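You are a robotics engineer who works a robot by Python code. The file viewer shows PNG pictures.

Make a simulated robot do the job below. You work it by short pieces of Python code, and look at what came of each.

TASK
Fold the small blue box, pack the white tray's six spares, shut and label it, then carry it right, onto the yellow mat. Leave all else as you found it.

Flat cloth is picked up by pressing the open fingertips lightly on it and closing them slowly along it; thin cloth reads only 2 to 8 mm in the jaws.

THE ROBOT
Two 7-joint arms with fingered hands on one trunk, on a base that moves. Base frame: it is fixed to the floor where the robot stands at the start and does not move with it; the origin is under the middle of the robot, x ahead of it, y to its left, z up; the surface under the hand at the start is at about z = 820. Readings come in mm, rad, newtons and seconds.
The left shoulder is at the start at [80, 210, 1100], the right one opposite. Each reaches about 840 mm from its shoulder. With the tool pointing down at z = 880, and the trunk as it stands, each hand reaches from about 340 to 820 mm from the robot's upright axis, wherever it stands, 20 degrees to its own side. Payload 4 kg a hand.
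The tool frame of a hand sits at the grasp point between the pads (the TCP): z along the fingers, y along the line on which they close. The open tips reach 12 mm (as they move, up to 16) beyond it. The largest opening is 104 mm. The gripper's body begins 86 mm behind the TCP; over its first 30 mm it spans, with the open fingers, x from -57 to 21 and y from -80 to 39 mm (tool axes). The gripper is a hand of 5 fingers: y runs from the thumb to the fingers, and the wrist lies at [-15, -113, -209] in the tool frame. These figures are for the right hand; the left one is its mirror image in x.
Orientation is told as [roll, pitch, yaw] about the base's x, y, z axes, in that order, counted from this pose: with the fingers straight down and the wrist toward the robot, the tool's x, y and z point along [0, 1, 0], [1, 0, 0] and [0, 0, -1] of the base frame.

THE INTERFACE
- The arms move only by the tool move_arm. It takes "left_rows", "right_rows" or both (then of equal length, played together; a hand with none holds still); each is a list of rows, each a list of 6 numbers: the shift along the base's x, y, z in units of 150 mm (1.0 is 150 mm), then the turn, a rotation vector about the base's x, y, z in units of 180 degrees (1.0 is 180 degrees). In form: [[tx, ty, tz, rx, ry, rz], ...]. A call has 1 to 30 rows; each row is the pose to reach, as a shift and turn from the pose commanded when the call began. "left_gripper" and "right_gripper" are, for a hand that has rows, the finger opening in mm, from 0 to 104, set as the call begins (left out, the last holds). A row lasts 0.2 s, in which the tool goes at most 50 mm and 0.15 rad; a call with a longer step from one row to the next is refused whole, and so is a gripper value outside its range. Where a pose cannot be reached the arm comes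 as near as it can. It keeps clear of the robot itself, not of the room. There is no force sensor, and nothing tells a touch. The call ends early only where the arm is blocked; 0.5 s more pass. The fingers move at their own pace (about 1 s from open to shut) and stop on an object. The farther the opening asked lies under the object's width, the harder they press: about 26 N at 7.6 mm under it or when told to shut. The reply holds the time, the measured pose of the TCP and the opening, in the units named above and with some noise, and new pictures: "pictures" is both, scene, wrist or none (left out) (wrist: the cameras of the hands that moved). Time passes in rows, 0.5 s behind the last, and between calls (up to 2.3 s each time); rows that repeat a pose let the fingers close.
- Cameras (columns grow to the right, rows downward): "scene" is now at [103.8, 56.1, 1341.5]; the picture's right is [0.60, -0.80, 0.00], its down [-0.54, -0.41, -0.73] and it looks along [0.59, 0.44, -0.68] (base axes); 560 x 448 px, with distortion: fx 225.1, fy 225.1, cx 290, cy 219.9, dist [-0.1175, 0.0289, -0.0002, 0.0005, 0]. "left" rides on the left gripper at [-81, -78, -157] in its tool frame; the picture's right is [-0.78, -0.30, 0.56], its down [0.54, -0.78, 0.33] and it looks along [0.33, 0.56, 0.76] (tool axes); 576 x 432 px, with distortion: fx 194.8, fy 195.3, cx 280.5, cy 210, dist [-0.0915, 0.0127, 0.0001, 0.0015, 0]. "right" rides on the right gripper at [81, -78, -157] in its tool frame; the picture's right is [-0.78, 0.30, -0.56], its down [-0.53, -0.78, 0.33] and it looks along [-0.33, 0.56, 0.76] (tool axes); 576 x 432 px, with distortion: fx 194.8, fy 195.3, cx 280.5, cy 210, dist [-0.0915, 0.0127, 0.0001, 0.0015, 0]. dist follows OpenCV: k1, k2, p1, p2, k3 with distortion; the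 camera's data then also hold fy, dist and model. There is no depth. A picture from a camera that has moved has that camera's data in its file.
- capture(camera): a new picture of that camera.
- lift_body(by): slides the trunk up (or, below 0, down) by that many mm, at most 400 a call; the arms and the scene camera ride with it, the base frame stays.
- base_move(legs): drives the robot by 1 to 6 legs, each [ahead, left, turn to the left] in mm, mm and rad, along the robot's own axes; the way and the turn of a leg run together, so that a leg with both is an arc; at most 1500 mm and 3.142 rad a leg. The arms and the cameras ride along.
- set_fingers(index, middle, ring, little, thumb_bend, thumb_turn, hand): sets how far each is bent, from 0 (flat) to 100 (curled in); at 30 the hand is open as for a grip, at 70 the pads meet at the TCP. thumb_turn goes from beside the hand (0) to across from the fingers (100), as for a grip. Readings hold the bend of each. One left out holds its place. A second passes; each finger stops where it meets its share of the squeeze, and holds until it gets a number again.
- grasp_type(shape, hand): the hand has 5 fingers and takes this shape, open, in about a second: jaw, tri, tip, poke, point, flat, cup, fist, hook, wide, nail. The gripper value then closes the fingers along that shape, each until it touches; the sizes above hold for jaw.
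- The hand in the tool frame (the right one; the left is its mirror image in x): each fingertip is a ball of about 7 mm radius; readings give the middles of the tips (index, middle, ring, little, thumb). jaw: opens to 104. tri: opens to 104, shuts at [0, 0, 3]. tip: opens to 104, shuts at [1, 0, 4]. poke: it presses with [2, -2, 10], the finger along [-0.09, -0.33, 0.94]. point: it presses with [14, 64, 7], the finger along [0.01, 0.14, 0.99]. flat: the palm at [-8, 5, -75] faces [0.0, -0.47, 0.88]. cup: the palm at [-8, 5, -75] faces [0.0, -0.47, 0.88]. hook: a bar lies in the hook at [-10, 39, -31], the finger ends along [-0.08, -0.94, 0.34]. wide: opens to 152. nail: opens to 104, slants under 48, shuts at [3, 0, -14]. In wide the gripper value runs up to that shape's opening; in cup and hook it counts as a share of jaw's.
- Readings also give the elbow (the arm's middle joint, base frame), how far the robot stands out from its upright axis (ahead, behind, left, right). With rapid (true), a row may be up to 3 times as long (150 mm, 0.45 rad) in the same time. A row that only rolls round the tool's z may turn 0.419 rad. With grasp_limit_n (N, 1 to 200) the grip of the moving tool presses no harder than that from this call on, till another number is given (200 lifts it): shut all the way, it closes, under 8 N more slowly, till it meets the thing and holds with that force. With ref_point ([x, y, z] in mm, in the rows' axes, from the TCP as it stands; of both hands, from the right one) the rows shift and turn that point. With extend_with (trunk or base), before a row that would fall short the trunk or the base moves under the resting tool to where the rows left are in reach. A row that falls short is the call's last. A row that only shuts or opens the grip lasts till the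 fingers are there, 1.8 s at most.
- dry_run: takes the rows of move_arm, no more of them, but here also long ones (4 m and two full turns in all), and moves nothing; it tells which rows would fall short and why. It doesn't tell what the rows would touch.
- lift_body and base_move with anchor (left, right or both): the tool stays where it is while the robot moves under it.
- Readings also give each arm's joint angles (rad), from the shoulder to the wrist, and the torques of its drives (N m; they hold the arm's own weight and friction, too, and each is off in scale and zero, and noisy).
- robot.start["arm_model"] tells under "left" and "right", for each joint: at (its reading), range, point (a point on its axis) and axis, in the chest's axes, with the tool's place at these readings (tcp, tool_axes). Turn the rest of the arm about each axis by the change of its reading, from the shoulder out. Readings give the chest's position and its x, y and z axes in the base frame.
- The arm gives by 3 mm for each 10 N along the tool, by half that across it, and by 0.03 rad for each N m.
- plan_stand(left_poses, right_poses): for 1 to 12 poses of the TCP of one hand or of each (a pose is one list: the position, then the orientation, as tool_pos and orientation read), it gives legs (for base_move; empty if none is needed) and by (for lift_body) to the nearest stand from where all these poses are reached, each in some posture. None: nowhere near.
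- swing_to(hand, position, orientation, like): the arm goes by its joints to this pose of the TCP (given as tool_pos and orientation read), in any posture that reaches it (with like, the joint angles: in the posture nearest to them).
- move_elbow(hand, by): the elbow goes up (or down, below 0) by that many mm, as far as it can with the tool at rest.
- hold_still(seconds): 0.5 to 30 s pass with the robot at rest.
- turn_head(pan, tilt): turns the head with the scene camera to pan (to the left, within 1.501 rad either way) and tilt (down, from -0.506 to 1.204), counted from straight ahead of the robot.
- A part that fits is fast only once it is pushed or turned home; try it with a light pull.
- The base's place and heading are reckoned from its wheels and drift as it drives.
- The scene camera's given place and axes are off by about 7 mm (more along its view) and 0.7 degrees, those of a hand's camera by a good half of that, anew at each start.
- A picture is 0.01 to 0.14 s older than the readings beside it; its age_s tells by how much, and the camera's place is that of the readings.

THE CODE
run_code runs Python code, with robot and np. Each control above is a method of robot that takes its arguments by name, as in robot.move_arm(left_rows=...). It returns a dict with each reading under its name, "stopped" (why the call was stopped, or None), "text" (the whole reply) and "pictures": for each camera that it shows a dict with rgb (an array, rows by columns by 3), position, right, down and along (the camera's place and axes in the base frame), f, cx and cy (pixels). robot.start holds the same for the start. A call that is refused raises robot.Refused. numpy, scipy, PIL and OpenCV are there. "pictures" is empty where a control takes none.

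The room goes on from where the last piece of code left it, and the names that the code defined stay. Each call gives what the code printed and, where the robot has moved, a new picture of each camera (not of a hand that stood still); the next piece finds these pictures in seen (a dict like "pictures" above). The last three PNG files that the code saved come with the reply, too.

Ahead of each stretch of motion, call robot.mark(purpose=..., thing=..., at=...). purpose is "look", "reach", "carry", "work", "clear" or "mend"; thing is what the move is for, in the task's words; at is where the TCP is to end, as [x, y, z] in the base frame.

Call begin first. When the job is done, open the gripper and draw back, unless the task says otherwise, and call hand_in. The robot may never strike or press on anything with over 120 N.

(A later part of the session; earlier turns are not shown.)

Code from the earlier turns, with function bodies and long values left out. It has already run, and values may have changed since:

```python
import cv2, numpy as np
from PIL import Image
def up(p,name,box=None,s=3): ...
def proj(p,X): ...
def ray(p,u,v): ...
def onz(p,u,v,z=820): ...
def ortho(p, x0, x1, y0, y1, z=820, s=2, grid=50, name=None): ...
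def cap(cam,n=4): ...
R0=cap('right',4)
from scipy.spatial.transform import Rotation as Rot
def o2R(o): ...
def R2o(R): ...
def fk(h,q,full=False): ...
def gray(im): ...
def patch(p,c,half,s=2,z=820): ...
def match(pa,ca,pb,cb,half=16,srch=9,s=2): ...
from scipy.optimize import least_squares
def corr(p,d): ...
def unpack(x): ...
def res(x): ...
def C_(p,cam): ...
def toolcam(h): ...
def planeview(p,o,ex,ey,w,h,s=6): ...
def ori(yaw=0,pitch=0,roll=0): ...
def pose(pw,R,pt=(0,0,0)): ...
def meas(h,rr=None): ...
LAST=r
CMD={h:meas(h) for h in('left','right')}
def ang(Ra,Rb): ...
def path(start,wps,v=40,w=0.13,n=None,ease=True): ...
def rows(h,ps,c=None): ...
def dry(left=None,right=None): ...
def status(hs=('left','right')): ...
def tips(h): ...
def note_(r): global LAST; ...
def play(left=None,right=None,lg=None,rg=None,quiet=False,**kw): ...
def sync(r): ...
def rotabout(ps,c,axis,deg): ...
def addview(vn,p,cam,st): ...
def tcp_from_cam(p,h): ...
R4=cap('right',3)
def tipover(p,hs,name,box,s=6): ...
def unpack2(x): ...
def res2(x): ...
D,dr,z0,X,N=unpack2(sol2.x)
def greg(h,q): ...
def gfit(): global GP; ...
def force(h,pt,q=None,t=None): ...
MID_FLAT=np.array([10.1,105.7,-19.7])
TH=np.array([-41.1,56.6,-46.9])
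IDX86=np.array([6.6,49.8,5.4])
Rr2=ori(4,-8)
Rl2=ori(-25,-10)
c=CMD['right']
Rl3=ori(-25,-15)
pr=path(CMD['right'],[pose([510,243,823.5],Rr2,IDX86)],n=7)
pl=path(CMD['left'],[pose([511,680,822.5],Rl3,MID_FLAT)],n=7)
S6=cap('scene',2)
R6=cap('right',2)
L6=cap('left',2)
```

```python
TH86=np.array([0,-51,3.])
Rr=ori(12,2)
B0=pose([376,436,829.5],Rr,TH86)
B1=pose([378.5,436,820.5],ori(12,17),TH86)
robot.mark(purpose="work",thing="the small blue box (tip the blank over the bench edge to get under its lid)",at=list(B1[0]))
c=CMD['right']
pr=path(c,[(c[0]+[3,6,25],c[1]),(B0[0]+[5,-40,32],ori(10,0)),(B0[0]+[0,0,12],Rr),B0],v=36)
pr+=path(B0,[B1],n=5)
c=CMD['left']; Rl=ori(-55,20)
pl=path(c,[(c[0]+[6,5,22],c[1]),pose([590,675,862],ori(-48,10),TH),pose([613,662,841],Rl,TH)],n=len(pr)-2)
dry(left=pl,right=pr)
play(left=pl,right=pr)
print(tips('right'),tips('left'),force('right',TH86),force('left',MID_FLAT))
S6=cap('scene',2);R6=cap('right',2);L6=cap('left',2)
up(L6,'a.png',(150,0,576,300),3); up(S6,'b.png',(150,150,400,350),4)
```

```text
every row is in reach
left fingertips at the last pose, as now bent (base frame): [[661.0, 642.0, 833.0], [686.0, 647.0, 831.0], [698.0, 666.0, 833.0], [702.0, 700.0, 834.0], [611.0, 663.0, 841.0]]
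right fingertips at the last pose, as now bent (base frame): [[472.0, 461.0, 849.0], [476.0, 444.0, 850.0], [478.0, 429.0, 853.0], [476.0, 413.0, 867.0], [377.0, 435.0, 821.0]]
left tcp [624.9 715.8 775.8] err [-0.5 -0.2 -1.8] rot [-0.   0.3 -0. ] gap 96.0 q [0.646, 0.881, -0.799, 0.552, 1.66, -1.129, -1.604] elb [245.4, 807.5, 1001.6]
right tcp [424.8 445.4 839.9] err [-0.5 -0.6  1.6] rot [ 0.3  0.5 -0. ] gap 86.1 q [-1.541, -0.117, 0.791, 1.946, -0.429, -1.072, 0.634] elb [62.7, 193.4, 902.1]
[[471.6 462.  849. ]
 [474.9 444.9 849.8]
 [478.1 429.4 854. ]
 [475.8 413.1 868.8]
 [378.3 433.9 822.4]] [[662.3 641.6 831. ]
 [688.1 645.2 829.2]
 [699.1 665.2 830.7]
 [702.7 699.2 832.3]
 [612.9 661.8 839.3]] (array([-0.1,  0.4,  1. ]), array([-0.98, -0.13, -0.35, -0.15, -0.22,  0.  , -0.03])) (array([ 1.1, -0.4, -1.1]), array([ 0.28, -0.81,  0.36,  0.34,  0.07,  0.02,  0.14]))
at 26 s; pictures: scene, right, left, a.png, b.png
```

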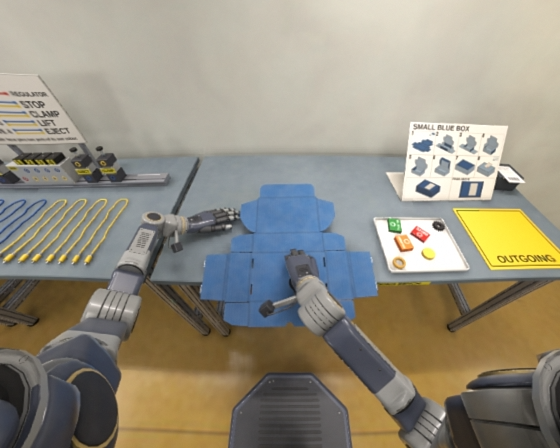

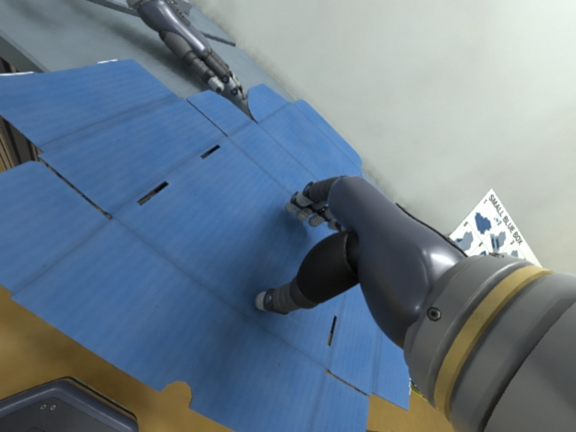

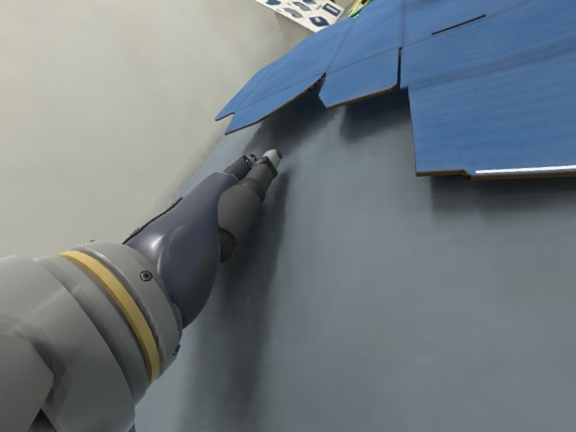

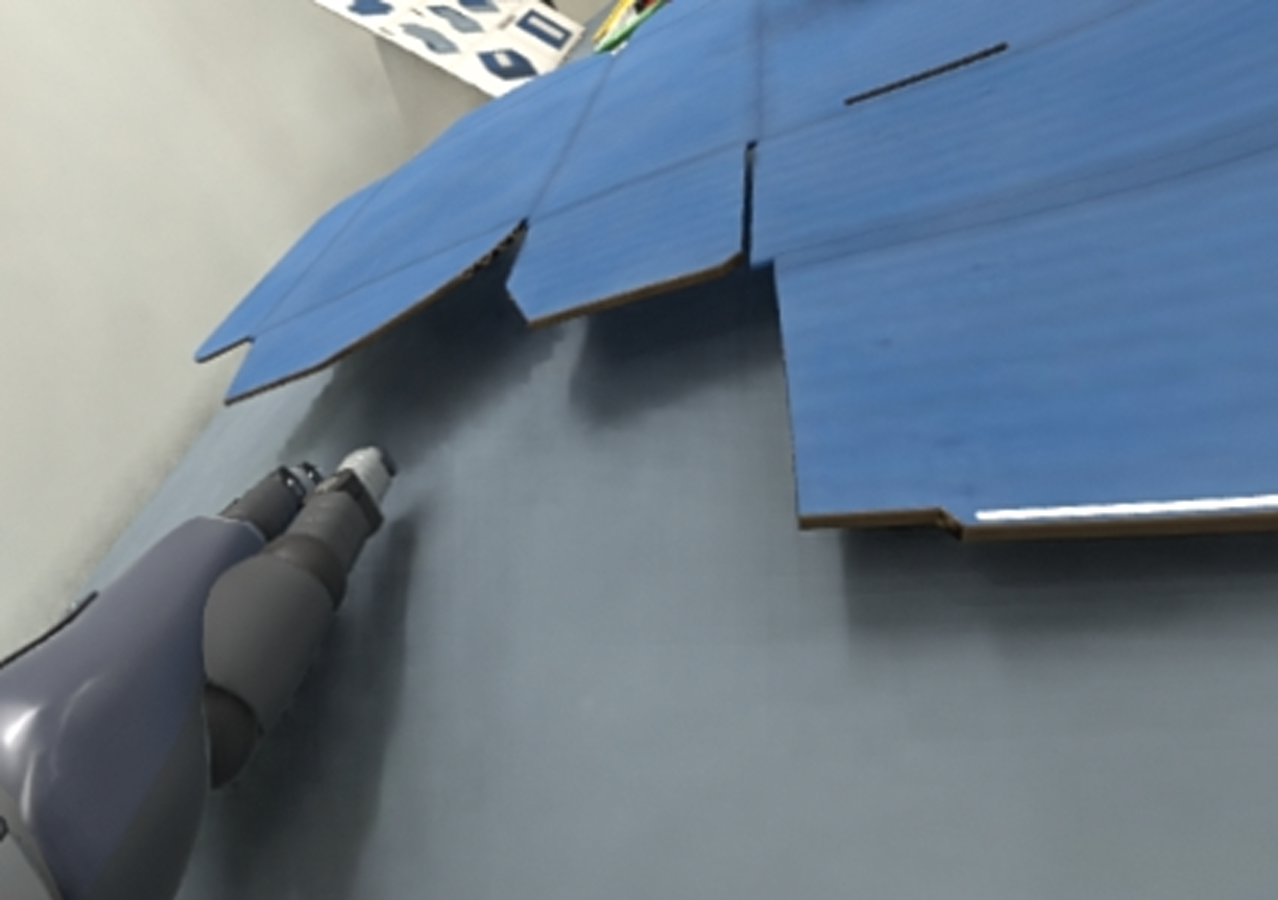

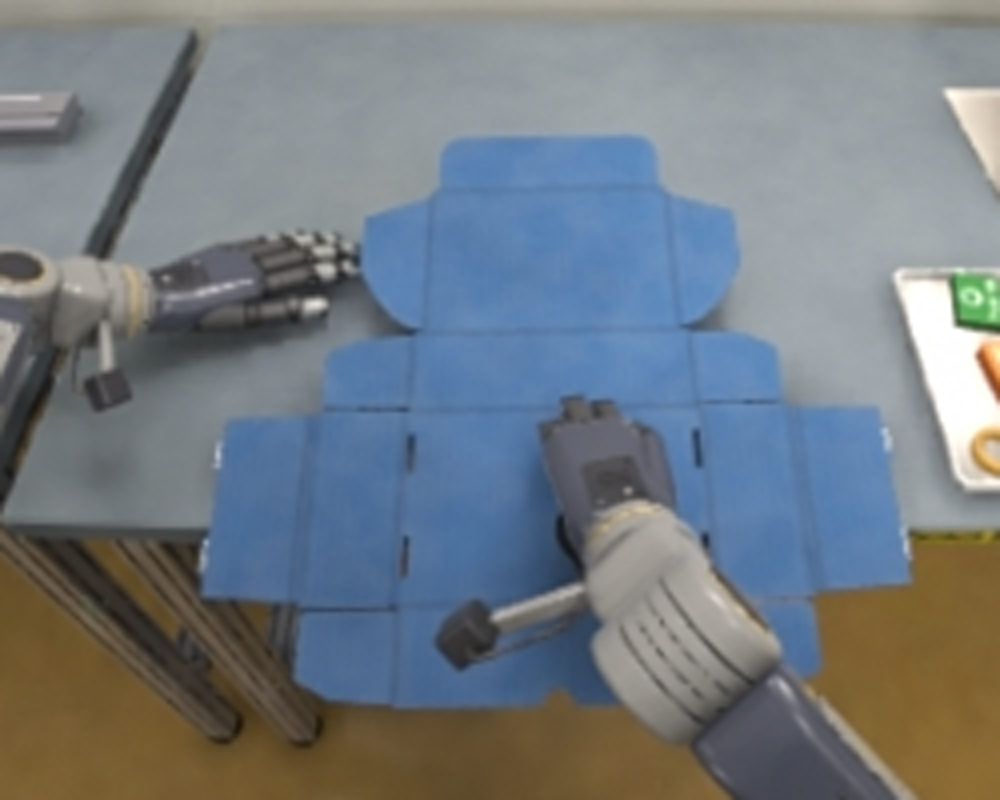

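```python
Rl=ori(-62,20)
Lin=pose([632,546,843],Rl,TH)
IDX66=np.array([6.6,40,6.5])
Rr=ori(14,-3)
Pin=pose([451,462,823],Rr,IDX66)
robot.mark(purpose="reach",thing="the small blue box (hand under the lid, to raise the back wall)",at=list(Lin[0]))
pl=path(CMD['left'],[pose([628,625,842],ori(-60,20),TH),Lin],v=28)
dry(left=pl)
play(left=pl)
L6=cap('left',1); up(L6,'a.png',(150,0,576,300),3)
print(tips('left'))
robot.mark(purpose="work",thing="the small blue box (pin its base flat)",at=list(Pin[0]))
c=CMD['right']
pr=path(c,[pose([456,462,843],ori(13,4),IDX66),Pin],n=6)
play(right=pr,rg=66)
print(tips('right'),LAST['right_fingertips'],force('right',IDX66),force('left',MID_FLAT))
S6=cap('scene',2);R6=cap('right',2);L6=cap('left',2)
up(S6,'b.png',(150,150,400,350),4)
```

```text
every row is in reach
left fingertips at the last pose, as now bent (base frame): [[677.0, 520.0, 835.0], [703.0, 521.0, 833.0], [717.0, 539.0, 835.0], [725.0, 573.0, 836.0], [630.0, 547.0, 843.0]]
left tcp [650.7 596.8 780.1] err [-0.2 -1.3  0.5] rot [-0.2 -0.  -0.1] gap 96.0 q [0.386, 0.923, -0.819, 0.475, 1.723, -1.037, -1.587] elb [285.0, 766.3, 1010.1]
[[678.4 518.7 835.8]
 [704.4 519.1 834.1]
 [717.8 537.6 835.6]
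 [725.5 570.9 837.1]
 [631.7 544.9 843.7]]
right tcp [414.8 445.3 838. ] err [ 0.6 -0.7  6.4] rot [ 0.3 -0.9  0.1] gap 65.6 q [-1.382, 0.222, 0.887, 1.88, -0.295, -1.408, 0.168] elb [73.4, 298.2, 901.3]
[[451.8 460.6 832.5]
 [459.2 444.8 833.4]
 [461.9 429.  836.2]
 [464.7 415.  848. ]
 [376.  435.4 836.5]] [[5.8, 39.8, 4.1], [-11.3, 43.1, 3.0], [-27.3, 41.7, 0.2], [-41.5, 40.6, -11.6], [-0.1, -40.0, 2.9]] (array([ 2.4, -1.5,  9.7]), array([ 0.67,  0.73, -0.73, -0.36, -0.09, -0.07, -0.22])) (array([ 1.7, -0.9, -3.4]), array([ 0.27, -0.96,  0.4 ,  0.21,  0.15,  0.03,  0.09]))
at 30 s; pictures: scene, right, left, a.png, b.png
```

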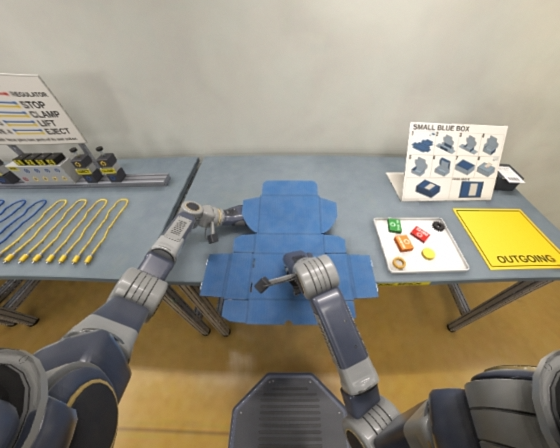

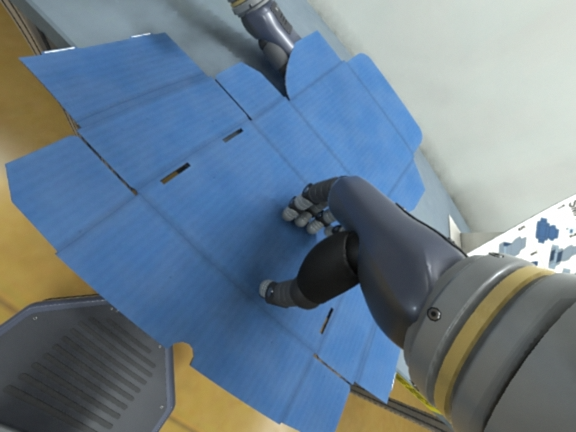

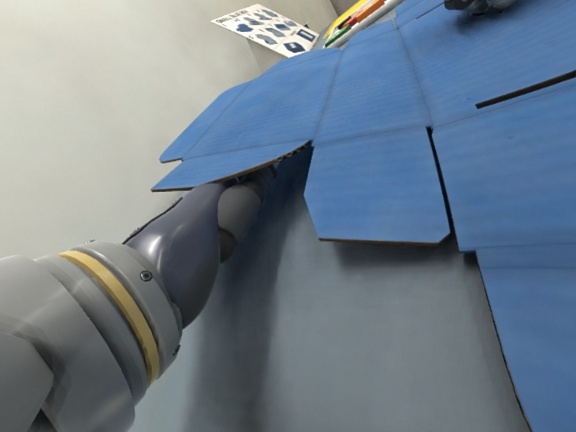

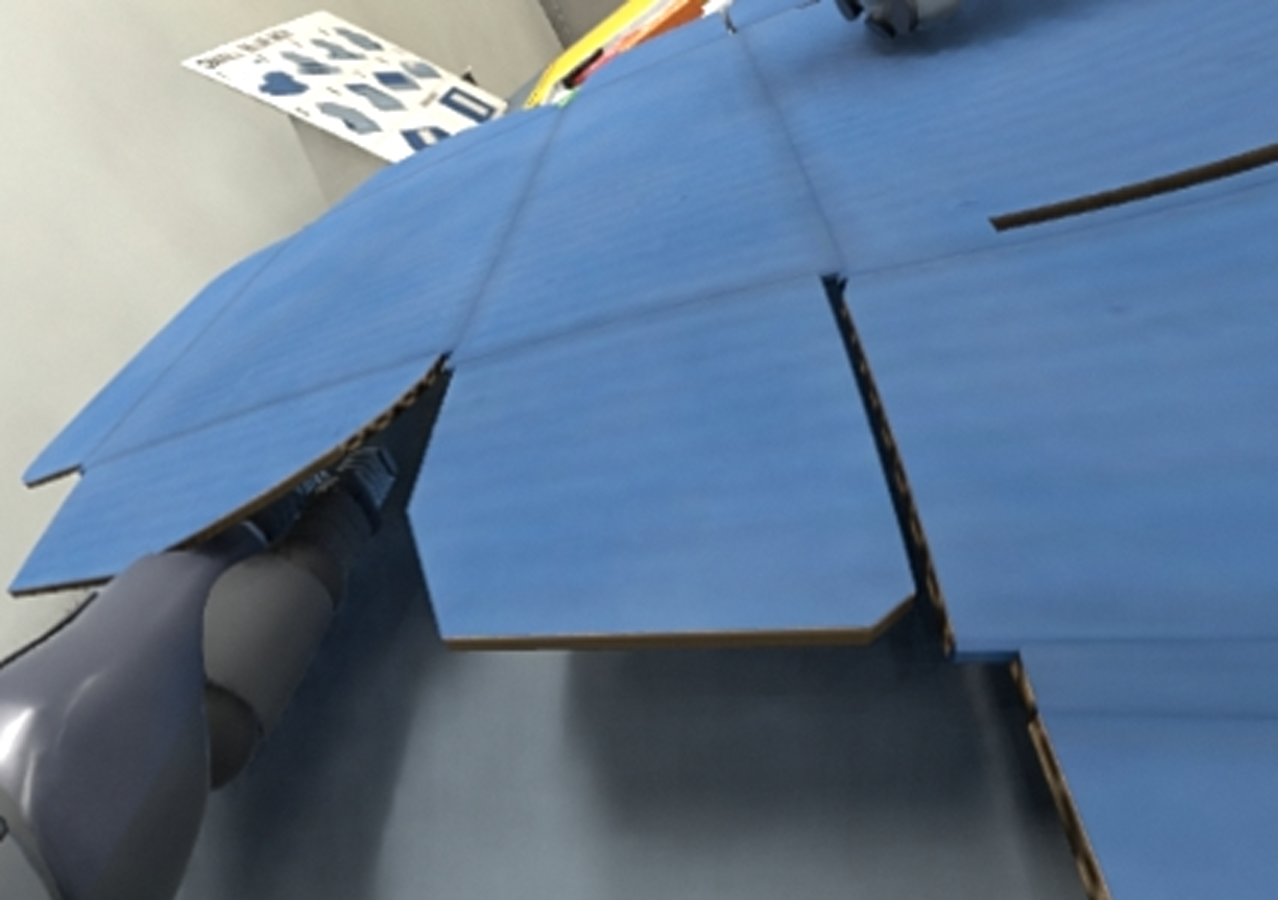

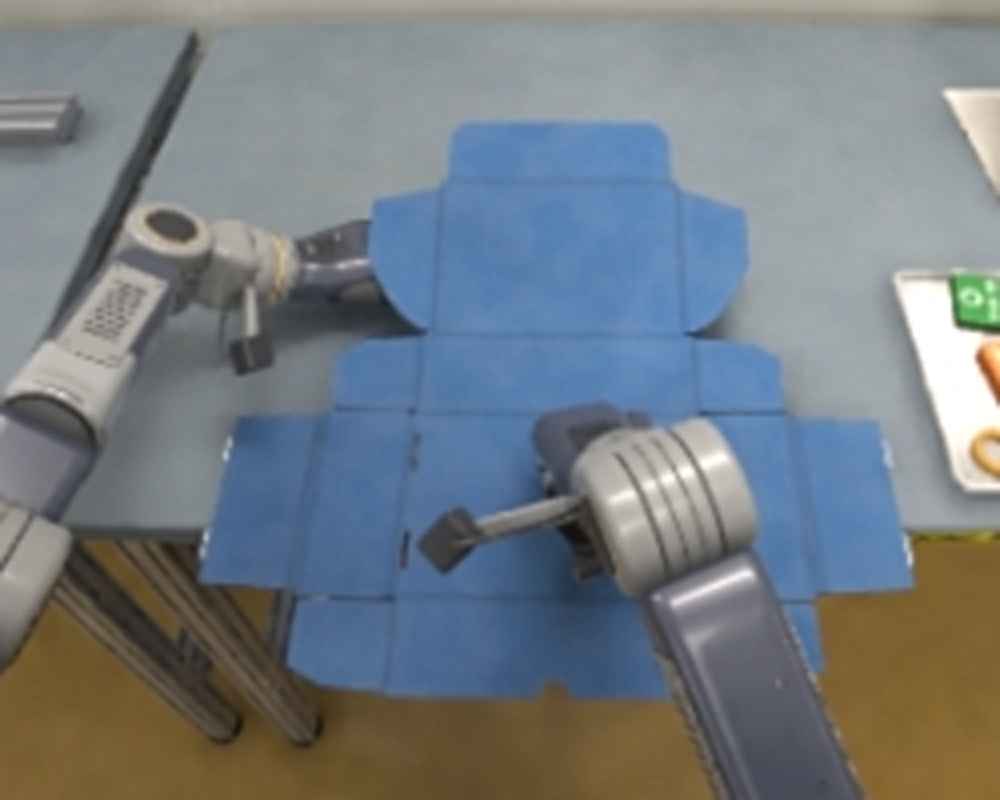

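```python
def boxortho(p,B,x0,x1,y0,y1,s=4,grid=10,z=0):
    Rb=Rot.from_euler('z',B[3],degrees=True).as_matrix()
    xs=x1-(np.arange(int((x1-x0)*s))+.5)/s; ys=y1-(np.arange(int((y1-y0)*s))+.5)/s
    Xg,Yg=np.meshgrid(xs,ys,indexing='ij')
    uv=np.nan_to_num(proj(p,np.stack([Xg,Yg,0*Xg+z],-1)@Rb.T+B[:3]),nan=-10).astype(np.float32)
    im=cv2.remap(p['rgb'],uv[...,0],uv[...,1],cv2.INTER_CUBIC); ov=im.copy()
    for x in range(int(np.ceil(x0/grid)*grid),int(x1)+1,grid):
        cv2.line(ov,(0,int((x1-x)*s)),(im.shape[1],int((x1-x)*s)),(255,255,255),1)
    for y in range(int(np.ceil(y0/grid)*grid),int(y1)+1,grid):
        cv2.line(ov,(int((y1-y)*s),0),(int((y1-y)*s),im.shape[0]),(255,255,255),1)
    im=cv2.addWeighted(ov,.15,im,.85,0)
    for x in range(int(np.ceil(x0/20)*20),int(x1)+1,20): cv2.putText(im,str(x),(2,int((x1-x)*s)+4),0,.4,(255,0,0),1)
    for y in range(int(np.ceil(y0/20)*20),int(y1)+1,20): cv2.putText(im,str(y),(int((y1-y)*s)-10,12),0,.4,(255,0,0),1)
    return im
B00=np.array([602.2,457.3,821.8,0])
Image.fromarray(boxortho(corr(R4,D['right']+N['R4']),B00,-155,160,-20,275,s=4)).save('a.png')
B01=np.array([602.2+3.7,457.3-1,821.8,-.2])
Image.fromarray(boxortho(corr(R0,D['right']+N['R0']),B01,50,365,-270,125,s=3.5)).save('b.png')
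```

```text
at 30 s; pictures: a.png, b.png
```

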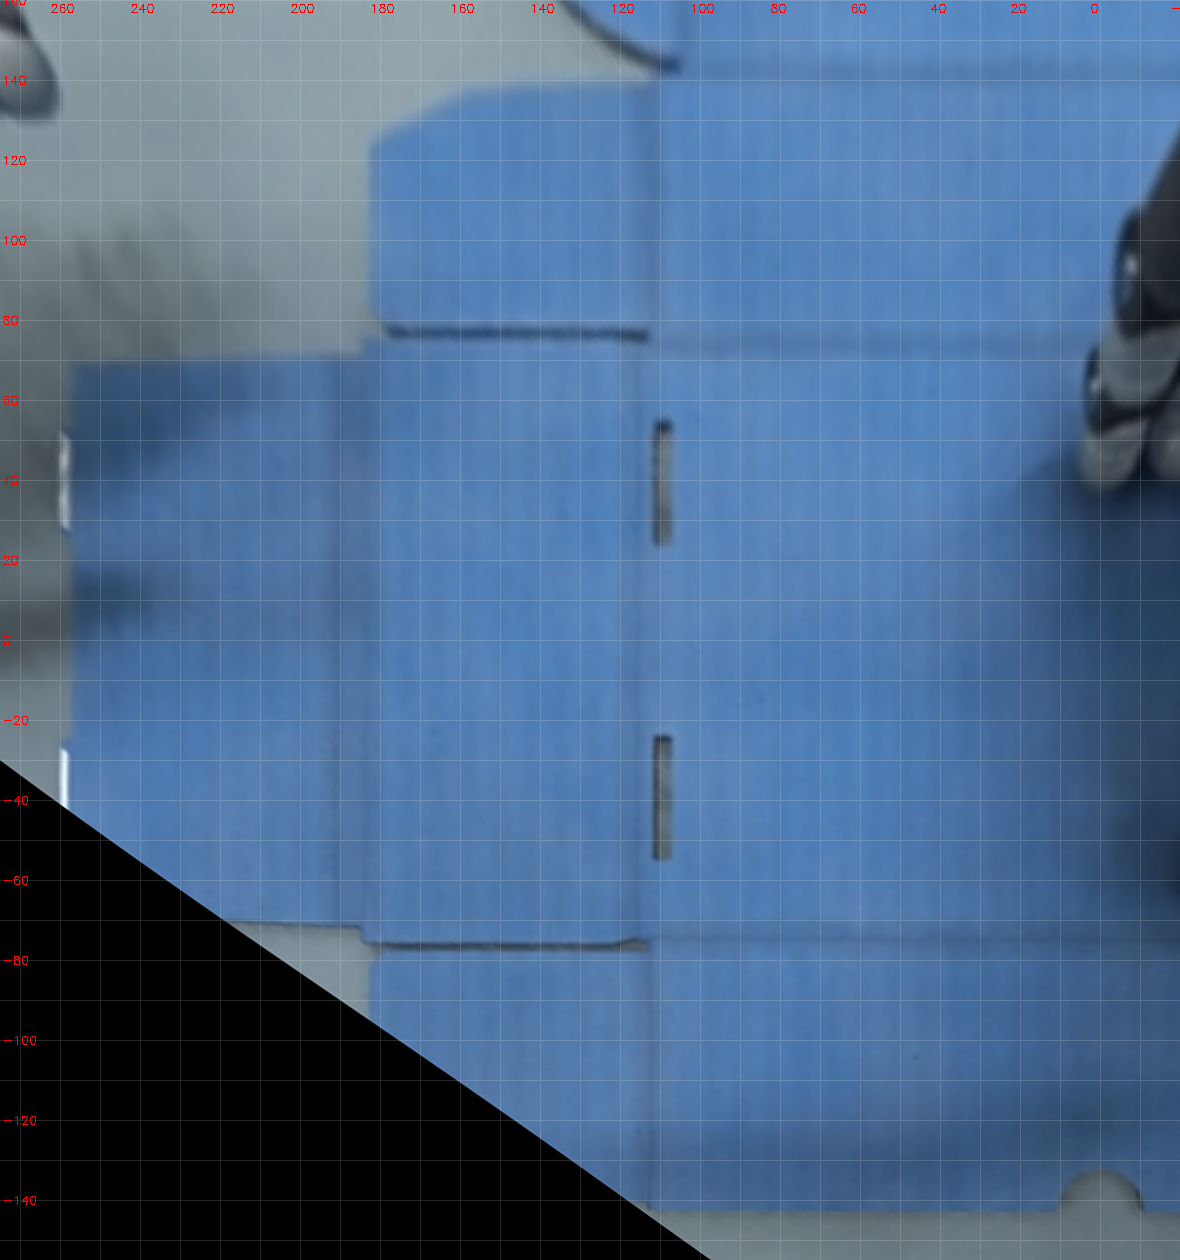

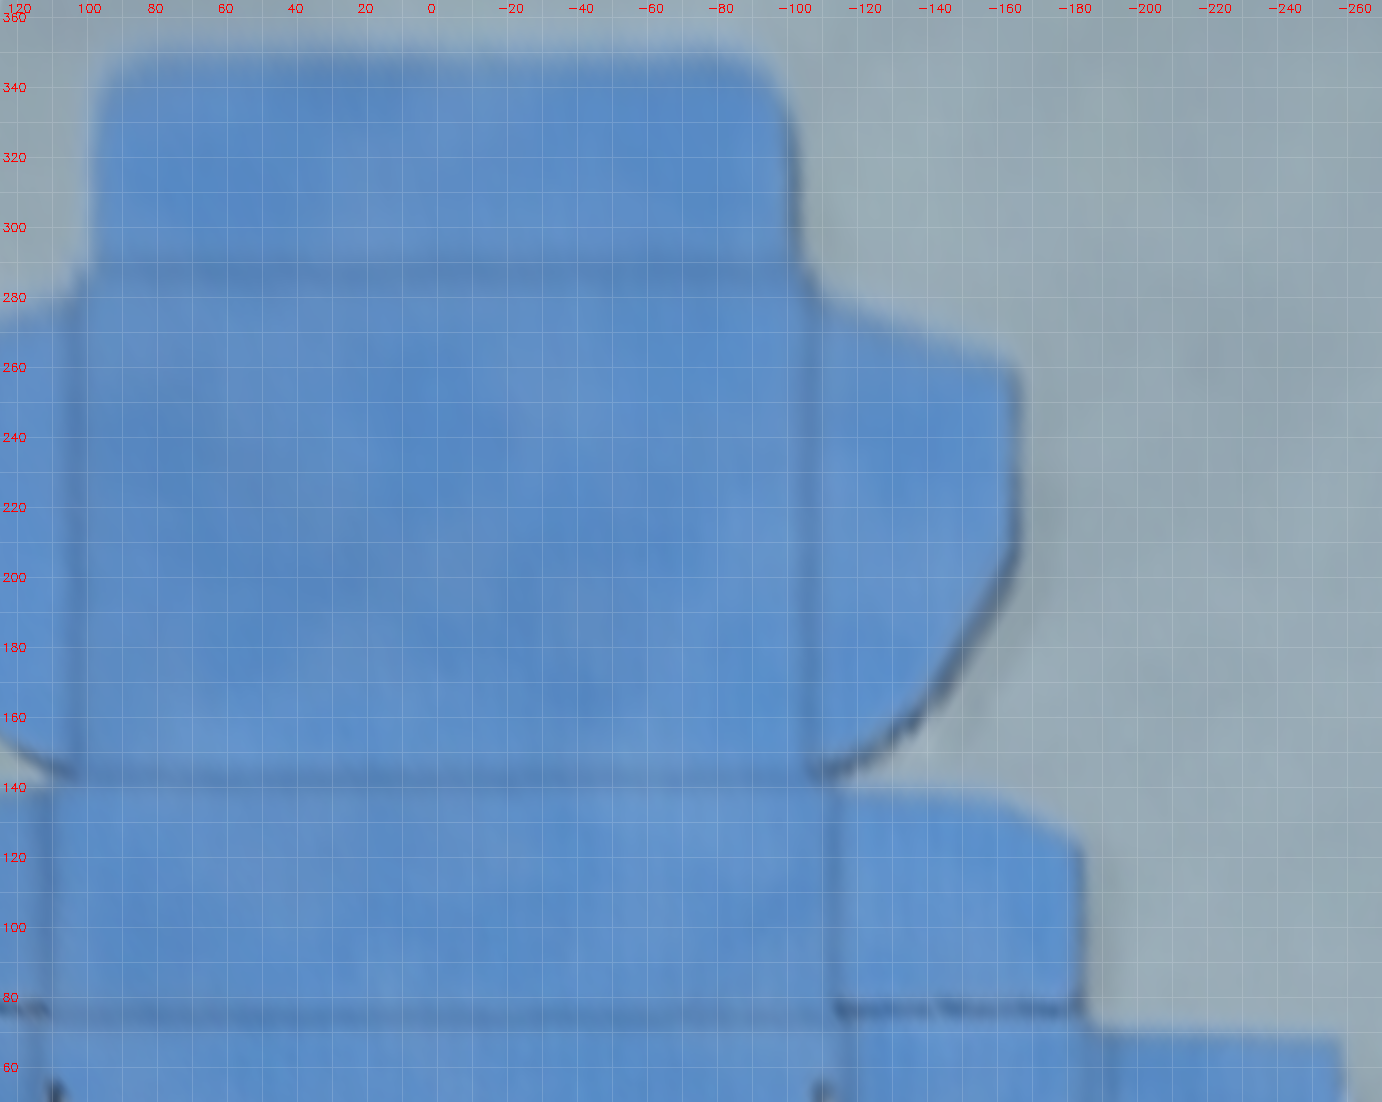

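```python
def mir(poly,sx=1,sy=1): return [(x*sx,y*sy) for x,y in poly]
PAN={} # name: (parent, hinge point, hinge axis (positive = fold up), polygon)
PAN['base']=(None,None,None,[(-74.3,-115.5),(74.3,-115.5),(74.3,115.5),(-74.3,115.5)])
PAN['F']=('base',(-74.3,0),(0,1),[(-74.3,112.5),(-142.5,112.5),(-142.5,10),(-135.4,7),(-132.5,0),(-135.4,-7),(-142.5,-10),(-142.5,-112.5),(-74.3,-112.5)])
PAN['B']=('base',(74.3,0),(0,-1),[(74.3,112.5),(142.5,112.5),(142.5,-112.5),(74.3,-112.5)])
ear=[(77.5,112.5),(77.5,178.5),(81.5,182.5),(124,182.5),(137,160),(140,112.5)]
PAN['lid']=('B',(142.5,0),(0,-1),[(142.5,104.5),(288,104.5),(288,-104.5),(142.5,-104.5)])
PAN['T']=('lid',(288,0),(0,-1),[(288,100.5),(329,99.5),(343,94),(349,80),(349,-80),(343,-94),(329,-99.5),(288,-100.5)])
for sn,s in(('L',1),('R',-1)):
    PAN['eF'+sn]=('F',(0,112.5*s),(s,0),mir(ear,-1,s))
    PAN['eB'+sn]=('B',(0,112.5*s),(s,0),mir(ear,1,s))
    PAN['o'+sn]=('base',(0,115.5*s),(s,0),mir([(-75.5,115.5),(-75.5,184),(75.5,184),(75.5,115.5)],1,s))
    PAN['s'+sn]=('o'+sn,(0,184*s),(s,0),mir([(-71.5,184),(-71.5,191),(71.5,191),(71.5,184)],1,s))
    PAN['i'+sn]=('s'+sn,(0,191*s),(s,0),mir([(-71.5,191),(-69.5,257),(-54,257),(-52,260),(-27,260),(-25,257),(25,257),(27,260),(52,260),(54,257),(69.5,257),(71.5,191)],1,s))
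    PAN['d'+sn]=('lid',(0,104.5*s),(s,0),mir([(144,104.5),(147,118),(157,132),(172,144),(207,163.5),(260,163.5),(281,104.5)],1,s))
BX=dict(x=438.,y=457.,z=821.8,yaw=0.,tilt=0.,roll=0.); BX.update({k:0. for k in PAN if k!='base'})
def frames(b):
    T={'base':(Rot.from_euler('ZYX',[b['yaw'],-b['tilt'],b['roll']],degrees=True).as_matrix(),np.array([b['x'],b['y'],b['z']]))}
    for k,(par,hp,ax,poly) in PAN.items():
        if par is None: continue
        Q=Rot.from_rotvec(np.array([ax[0],ax[1],0.])*np.radians(b[k])).as_matrix(); c=np.array([hp[0],hp[1],-1.])
        R,t=T[par]; T[k]=(R@Q,R@(c-Q@c)+t)
    return T
def W(k,x,y,z=0,b=None):
    R,t=frames(b or BX)[k]; return R@np.array([x,y,z],float)+t
def edges(b,step=4,names=None):
    T=frames(b); out=[]
    for k,v in PAN.items():
        if names and k not in names: continue
        polys=[v[3]]
        if k=='base': polys+= [mir([(24,107),(55,107),(55,112),(24,112)],sx,sy) for sx in(1,-1) for sy in(1,-1)]
        for poly in polys:
            pts=np.array([(x,y,0) for x,y in poly]); 
            for a,c in zip(pts,np.roll(pts,-1,0)):
                n=max(1,int(np.linalg.norm(c-a)/step)); s=np.linspace(0,1,n+1)[:,None]
                out.append((k,(a+s*(c-a))@T[k][0].T+T[k][1]))
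    return out
def overlay(p,name=None,box=None,s=3,b=None,hs=(),draw=True,gam=1):
    b=b or BX; H,Wd=p['rgb'].shape[:2]; box=box or (0,0,Wd,H)
    im=cv2.resize(p['rgb'][box[1]:box[3],box[0]:box[2]],None,fx=s,fy=s,interpolation=cv2.INTER_CUBIC)
    if gam!=1: im=(255*(im/255.)**gam).astype(np.uint8)
    if draw:
      for k,e in edges(b):
        d=e-p['position']; ok=(d@p['along'])>0.42*np.linalg.norm(d,axis=1)
        uv=(proj(p,e)-box[:2]+.5)*s
        for u in uv[ok]: cv2.circle(im,(int(u[0]),int(u[1])),1,(255,40,40),-1)
    for h in hs:
        for t in tips(h):
            uv=(proj(p,t)-box[:2]+.5)*s; rr=7*p['f']/((np.array(t)-p['position'])@p['along'])*s
            if np.isfinite(uv).all() and rr>0: cv2.circle(im,(int(uv[0]),int(uv[1])),int(rr),(255,255,0),1)
    if name: Image.fromarray(im).save(name)
    return im
def fitpicks(picks,free,tie=None,prior=30):
    """picks: (pic, panel, x, y, u, v)"""
    def mk(v):
        b=dict(BX); b.update(zip(free,v))
        if tie: tie(b)
        return b
    v0=np.array([BX[k] for k in free])
    def f(v):
        T=frames(mk(v))
        return np.r_[np.concatenate([proj(p,T[k][0]@[x,y,0]+T[k][1])-(u,w) for p,k,x,y,u,w in picks]),(v-v0)/prior]
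    s=least_squares(f,v0,loss='soft_l1'); BX.update(mk(s.x))
    print({k:round(BX[k],1) for k in free},'res',np.abs(s.fun[:2*len(picks)]).reshape(-1,2).max(1).round(1))
def pics(n=2):
    global S,Rr_,Ll_
    S=C_(cap('scene',n),'scene');Rr_=C_(cap('right',n),'right');Ll_=C_(cap('left',n),'left')
def fitedges(ps,free,names=None,tie=None,srch=(5,3,2),prior=20):
    """pulls the model's edges onto the nearest strong picture edges that border on blue"""
    G=[]
    for p in ps:
        im=p['rgb'].astype(np.float32); bl=((im[...,2]-im[...,0])/(im.sum(2)+10)>0.13)&(im[...,2]>im[...,1]*1.1)
        g=cv2.GaussianBlur(np.log(im+15),(0,0),.7)
        G.append((g,cv2.dilate(bl.astype(np.uint8),np.ones((3,3),np.uint8))))
    def mk(v):
        b=dict(BX); b.update(zip(free,v))
        if tie: tie(b)
        return b
    v0=np.array([BX[k] for k in free]); v=v0.copy()
    for sr in srch:
        E=edges(mk(v),6,names); sel=[]
        mid=np.concatenate([(e[1:]+e[:-1])/2 for k,e in E]); tan=np.concatenate([e[1:]-e[:-1] for k,e in E])
        for p,(g,bl) in zip(ps,G):
            d=mid-p['position']; uv=proj(p,mid); t=proj(p,mid+.1*tan)-uv; t/=np.linalg.norm(t,axis=1)[:,None]+1e-9; n=t[:,::-1]*[1,-1]
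            ok=((d@p['along'])>0.42*np.linalg.norm(d,axis=1))&(uv[:,0]>8)&(uv[:,0]<g.shape[1]-8)&(uv[:,1]>8)&(uv[:,1]<g.shape[0]-8)
            idx=np.where(ok)[0]; 
            if not len(idx): sel.append(None); continue
            o=np.arange(-sr-.5,sr+.6,.25); q=(uv[idx,None]+o[None,:,None]*n[idx,None]).astype(np.float32)
            val=cv2.remap(g,q[...,0],q[...,1],cv2.INTER_LINEAR); m=cv2.remap(bl,q[...,0],q[...,1],cv2.INTER_NEAREST)[:,2:-2]
            gr=np.linalg.norm(val[:,4:]-val[:,:-4],axis=2)*m*np.exp(-(o[2:-2]/sr)**2)
            j=gr.argmax(1); st=gr.max(1); k=st>0.04
            sel.append((idx[k],uv[idx[k]]+o[2:-2][j[k],None]*n[idx[k]],n[idx[k]],np.minimum(st[k]/.15,1)))
        def f(w):
            E=edges(mk(w),6,names); mid=np.concatenate([(e[1:]+e[:-1])/2 for k,e in E])
            return np.r_[np.concatenate([((proj(p,mid[s_[0]])-s_[1])*s_[2]).sum(1)*s_[3] for p,s_ in zip(ps,sel) if s_ is not None]),(w-v0)/prior]
        s=least_squares(f,v,loss='cauchy',f_scale=.7,max_nfev=12); v=s.x
    BX.update(mk(v)); print({k:round(float(BX[k]),1) for k in free},'med',np.median(np.abs(s.fun)).round(2),len(s.fun))
def tie_edge(b): b['z']=821.8+max(0,np.tan(np.radians(b['tilt'])))*(b['x']-413)
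pics()
BX.update(yaw=-1.5,tilt=4,B=10,lid=3,x=438,y=456)
fitedges([S,Rr_,Ll_],['x','y','yaw','tilt','B','lid'],tie=tie_edge,srch=(8,5,3))
fitedges([S,Rr_,Ll_],['x','y','yaw','tilt','roll','B','lid','T','dL','dR','F','oL','oR'],tie=tie_edge,srch=(4,2))
overlay(S,'a.png',(150,150,400,350),4);overlay(Rr_,'b.png',None,2.5,hs=['right']);overlay(Ll_,'c.png',None,2.5)
```

```text
{'x': 437.8, 'y': 454.5, 'yaw': -0.5, 'tilt': 3.5, 'B': 13.1, 'lid': 2.4} med 0.29 2100
{'x': 437.8, 'y': 454.5, 'yaw': -0.5, 'tilt': 3.9, 'roll': -0.0, 'B': 12.2, 'lid': 3.2, 'T': -0.7, 'dL': 8.8, 'dR': -0.9, 'F': 3.7, 'oL': -0.2, 'oR': 0.5} med 0.22 1884
at 30 s; pictures: a.png, b.png, c.png
```

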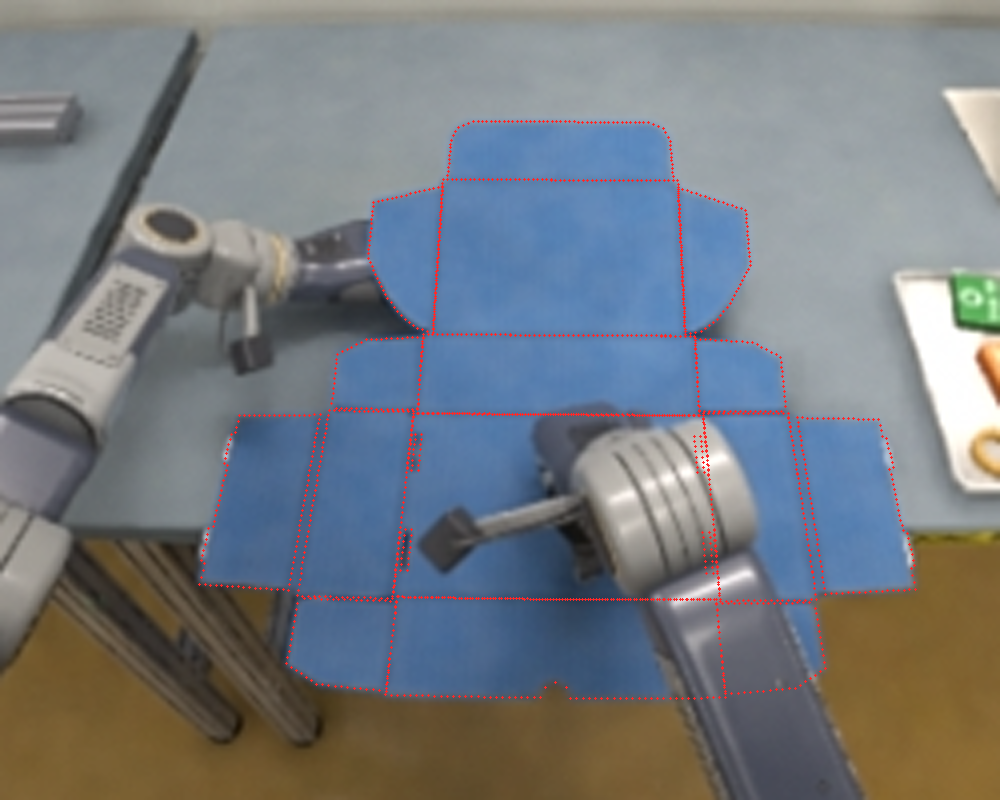

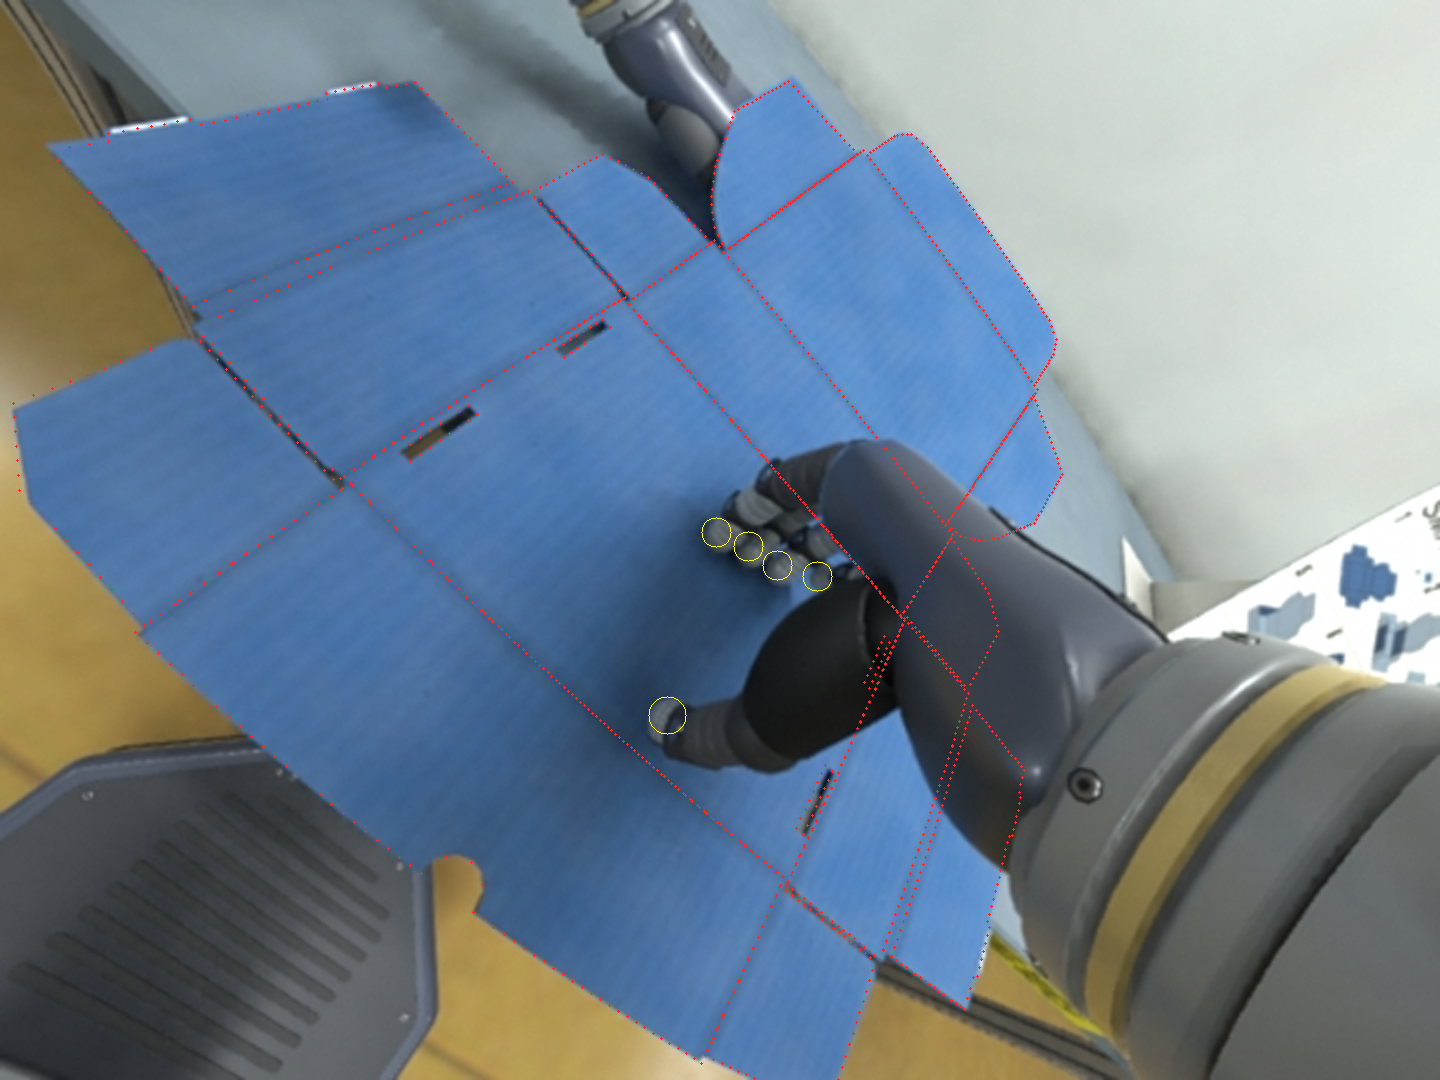

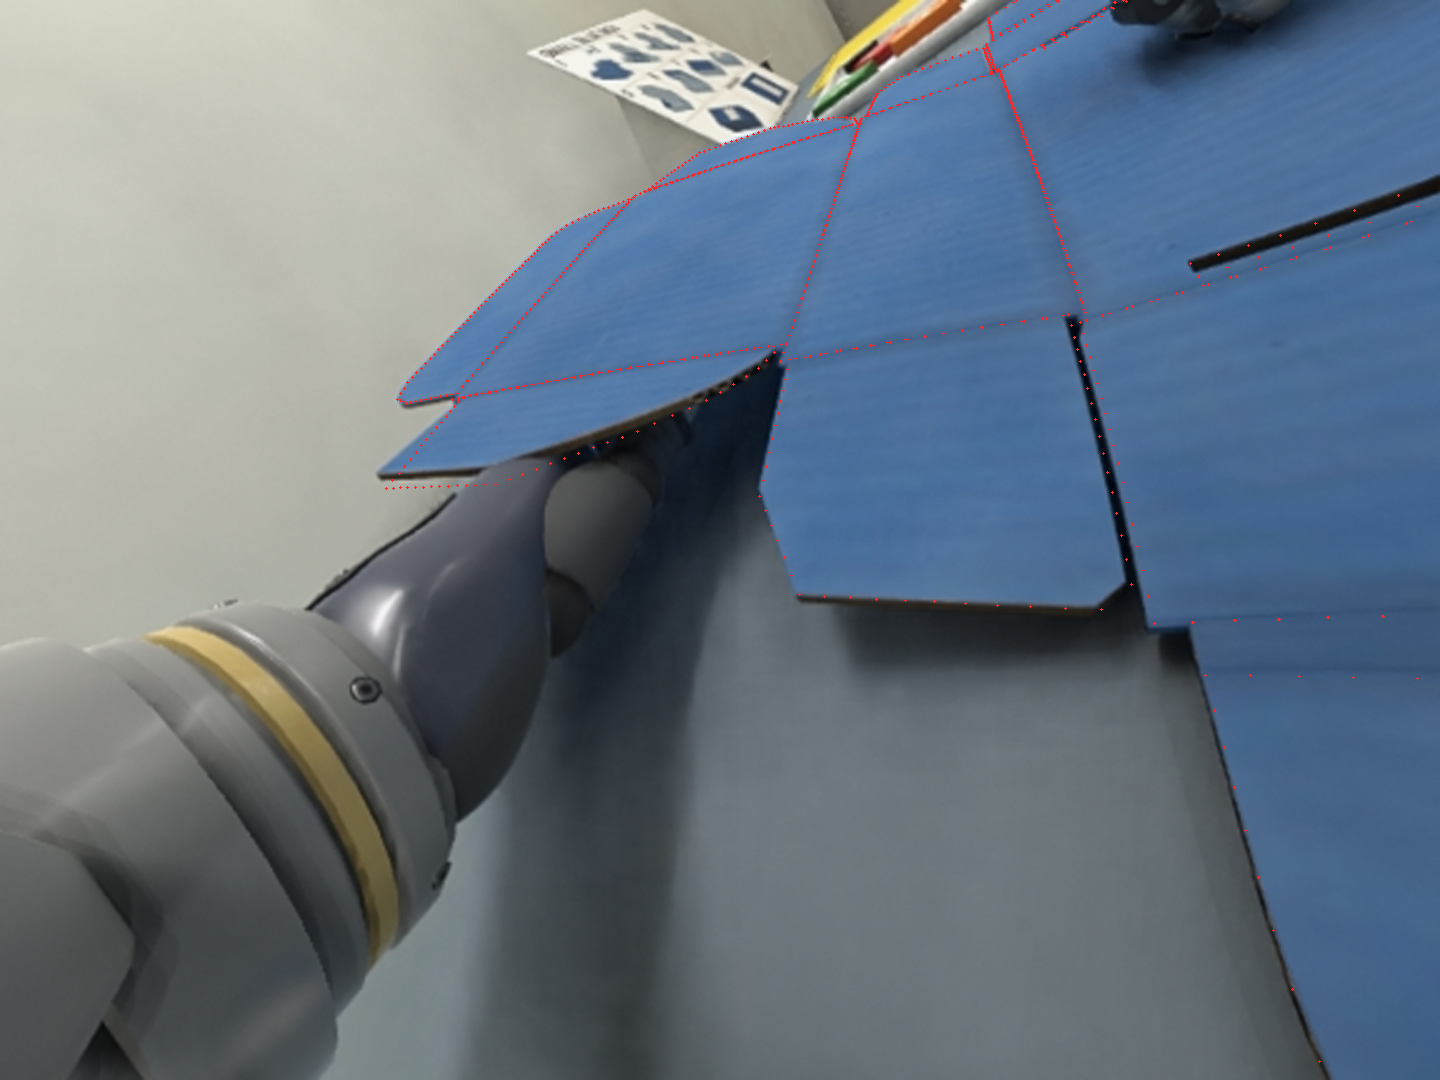

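```python
def arcB(phi,r=122,y=545,yaw=-62,pitch=20):
    a=np.radians(phi); return pose([512+r*np.cos(a),y,821+r*np.sin(a)],ori(yaw,pitch),TH)
Pin2=(CMD['right'][0]+[0,0,-8],CMD['right'][1])
robot.mark(purpose="work",thing="the small blue box (fold up the back wall)",at=list(arcB(62,116,545,-72)[0]))
pl=[CMD['left']]*2+path(CMD['left'],[arcB(25,121,545,-64),arcB(44,119,545,-68),arcB(62,116,545,-72)],v=18)
pr=path(CMD['right'],[Pin2],n=2)
dry(left=pl,right=pr)
play(left=pl,right=pr)
print(tips('right'),LAST['right_bend'],force('right',IDX66),force('left',TH))
pics(); BX.update(B=65,tilt=1,lid=5,dL=15)
fitedges([S,Rr_,Ll_],['x','y','yaw','tilt','B','lid'],tie=tie_edge,srch=(10,6,3))
fitedges([S,Rr_,Ll_],['x','y','yaw','tilt','B','lid','T','dL','dR','F'],tie=tie_edge,srch=(5,2))
overlay(S,'a.png',(150,110,400,350),4);overlay(Rr_,'b.png',None,2,hs=['right'])
```

```text
every row is in reach
left fingertips at the last pose, as now bent (base frame): [[606.0, 512.0, 915.0], [632.0, 508.0, 914.0], [649.0, 523.0, 916.0], [663.0, 555.0, 917.0], [565.0, 546.0, 923.0]]
right fingertips at the last pose, as now bent (base frame): [[451.0, 460.0, 818.0], [458.0, 445.0, 819.0], [460.0, 429.0, 822.0], [464.0, 414.0, 834.0], [375.0, 435.0, 823.0]]
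left tcp [593.  593.5 859.8] err [-1.1  0.5 -0.2] rot [-0.3  0.3  0.1] gap 96.0 q [0.609, 0.89, -0.925, 0.932, 1.63, -1.239, -1.339] elb [251.8, 805.4, 1001.8]
right tcp [418.2 446.  835.8] err [ 4.  -0.  12.2] rot [ 0.4 -1.9 -0.1] gap 64.9 q [-1.384, 0.211, 0.885, 1.873, -0.297, -1.382, 0.18] elb [74.0, 295.4, 904.2]
[[457.3 461.5 830.3]
 [459.6 444.8 830.8]
 [465.2 429.5 834.8]
 [467.8 415.5 846.7]
 [378.1 435.7 833.3]] [44.0, 45.0, 44.0, 45.0, 45.0, 99.0] (array([ 2.4, -2.8, 19.2]), array([-0.02, -0.1 , -0.75, -0.1 , -0.11,  0.03, -0.26])) (array([ 2.7, -0.4, -1.9]), array([ 0.51, -0.96,  0.18,  0.23,  0.07,  0.04,  0.17]))
{'x': 437.8, 'y': 454.7, 'yaw': -0.4, 'tilt': 0.3, 'B': 65.6, 'lid': 5.3} med 0.32 2372
{'x': 437.6, 'y': 454.7, 'yaw': -0.4, 'tilt': 0.2, 'B': 65.6, 'lid': 5.1, 'T': 0.6, 'dL': 8.4, 'dR': 0.0, 'F': 0.7} med 0.24 2231
at 32 s; pictures: scene, left, a.png, b.png
```

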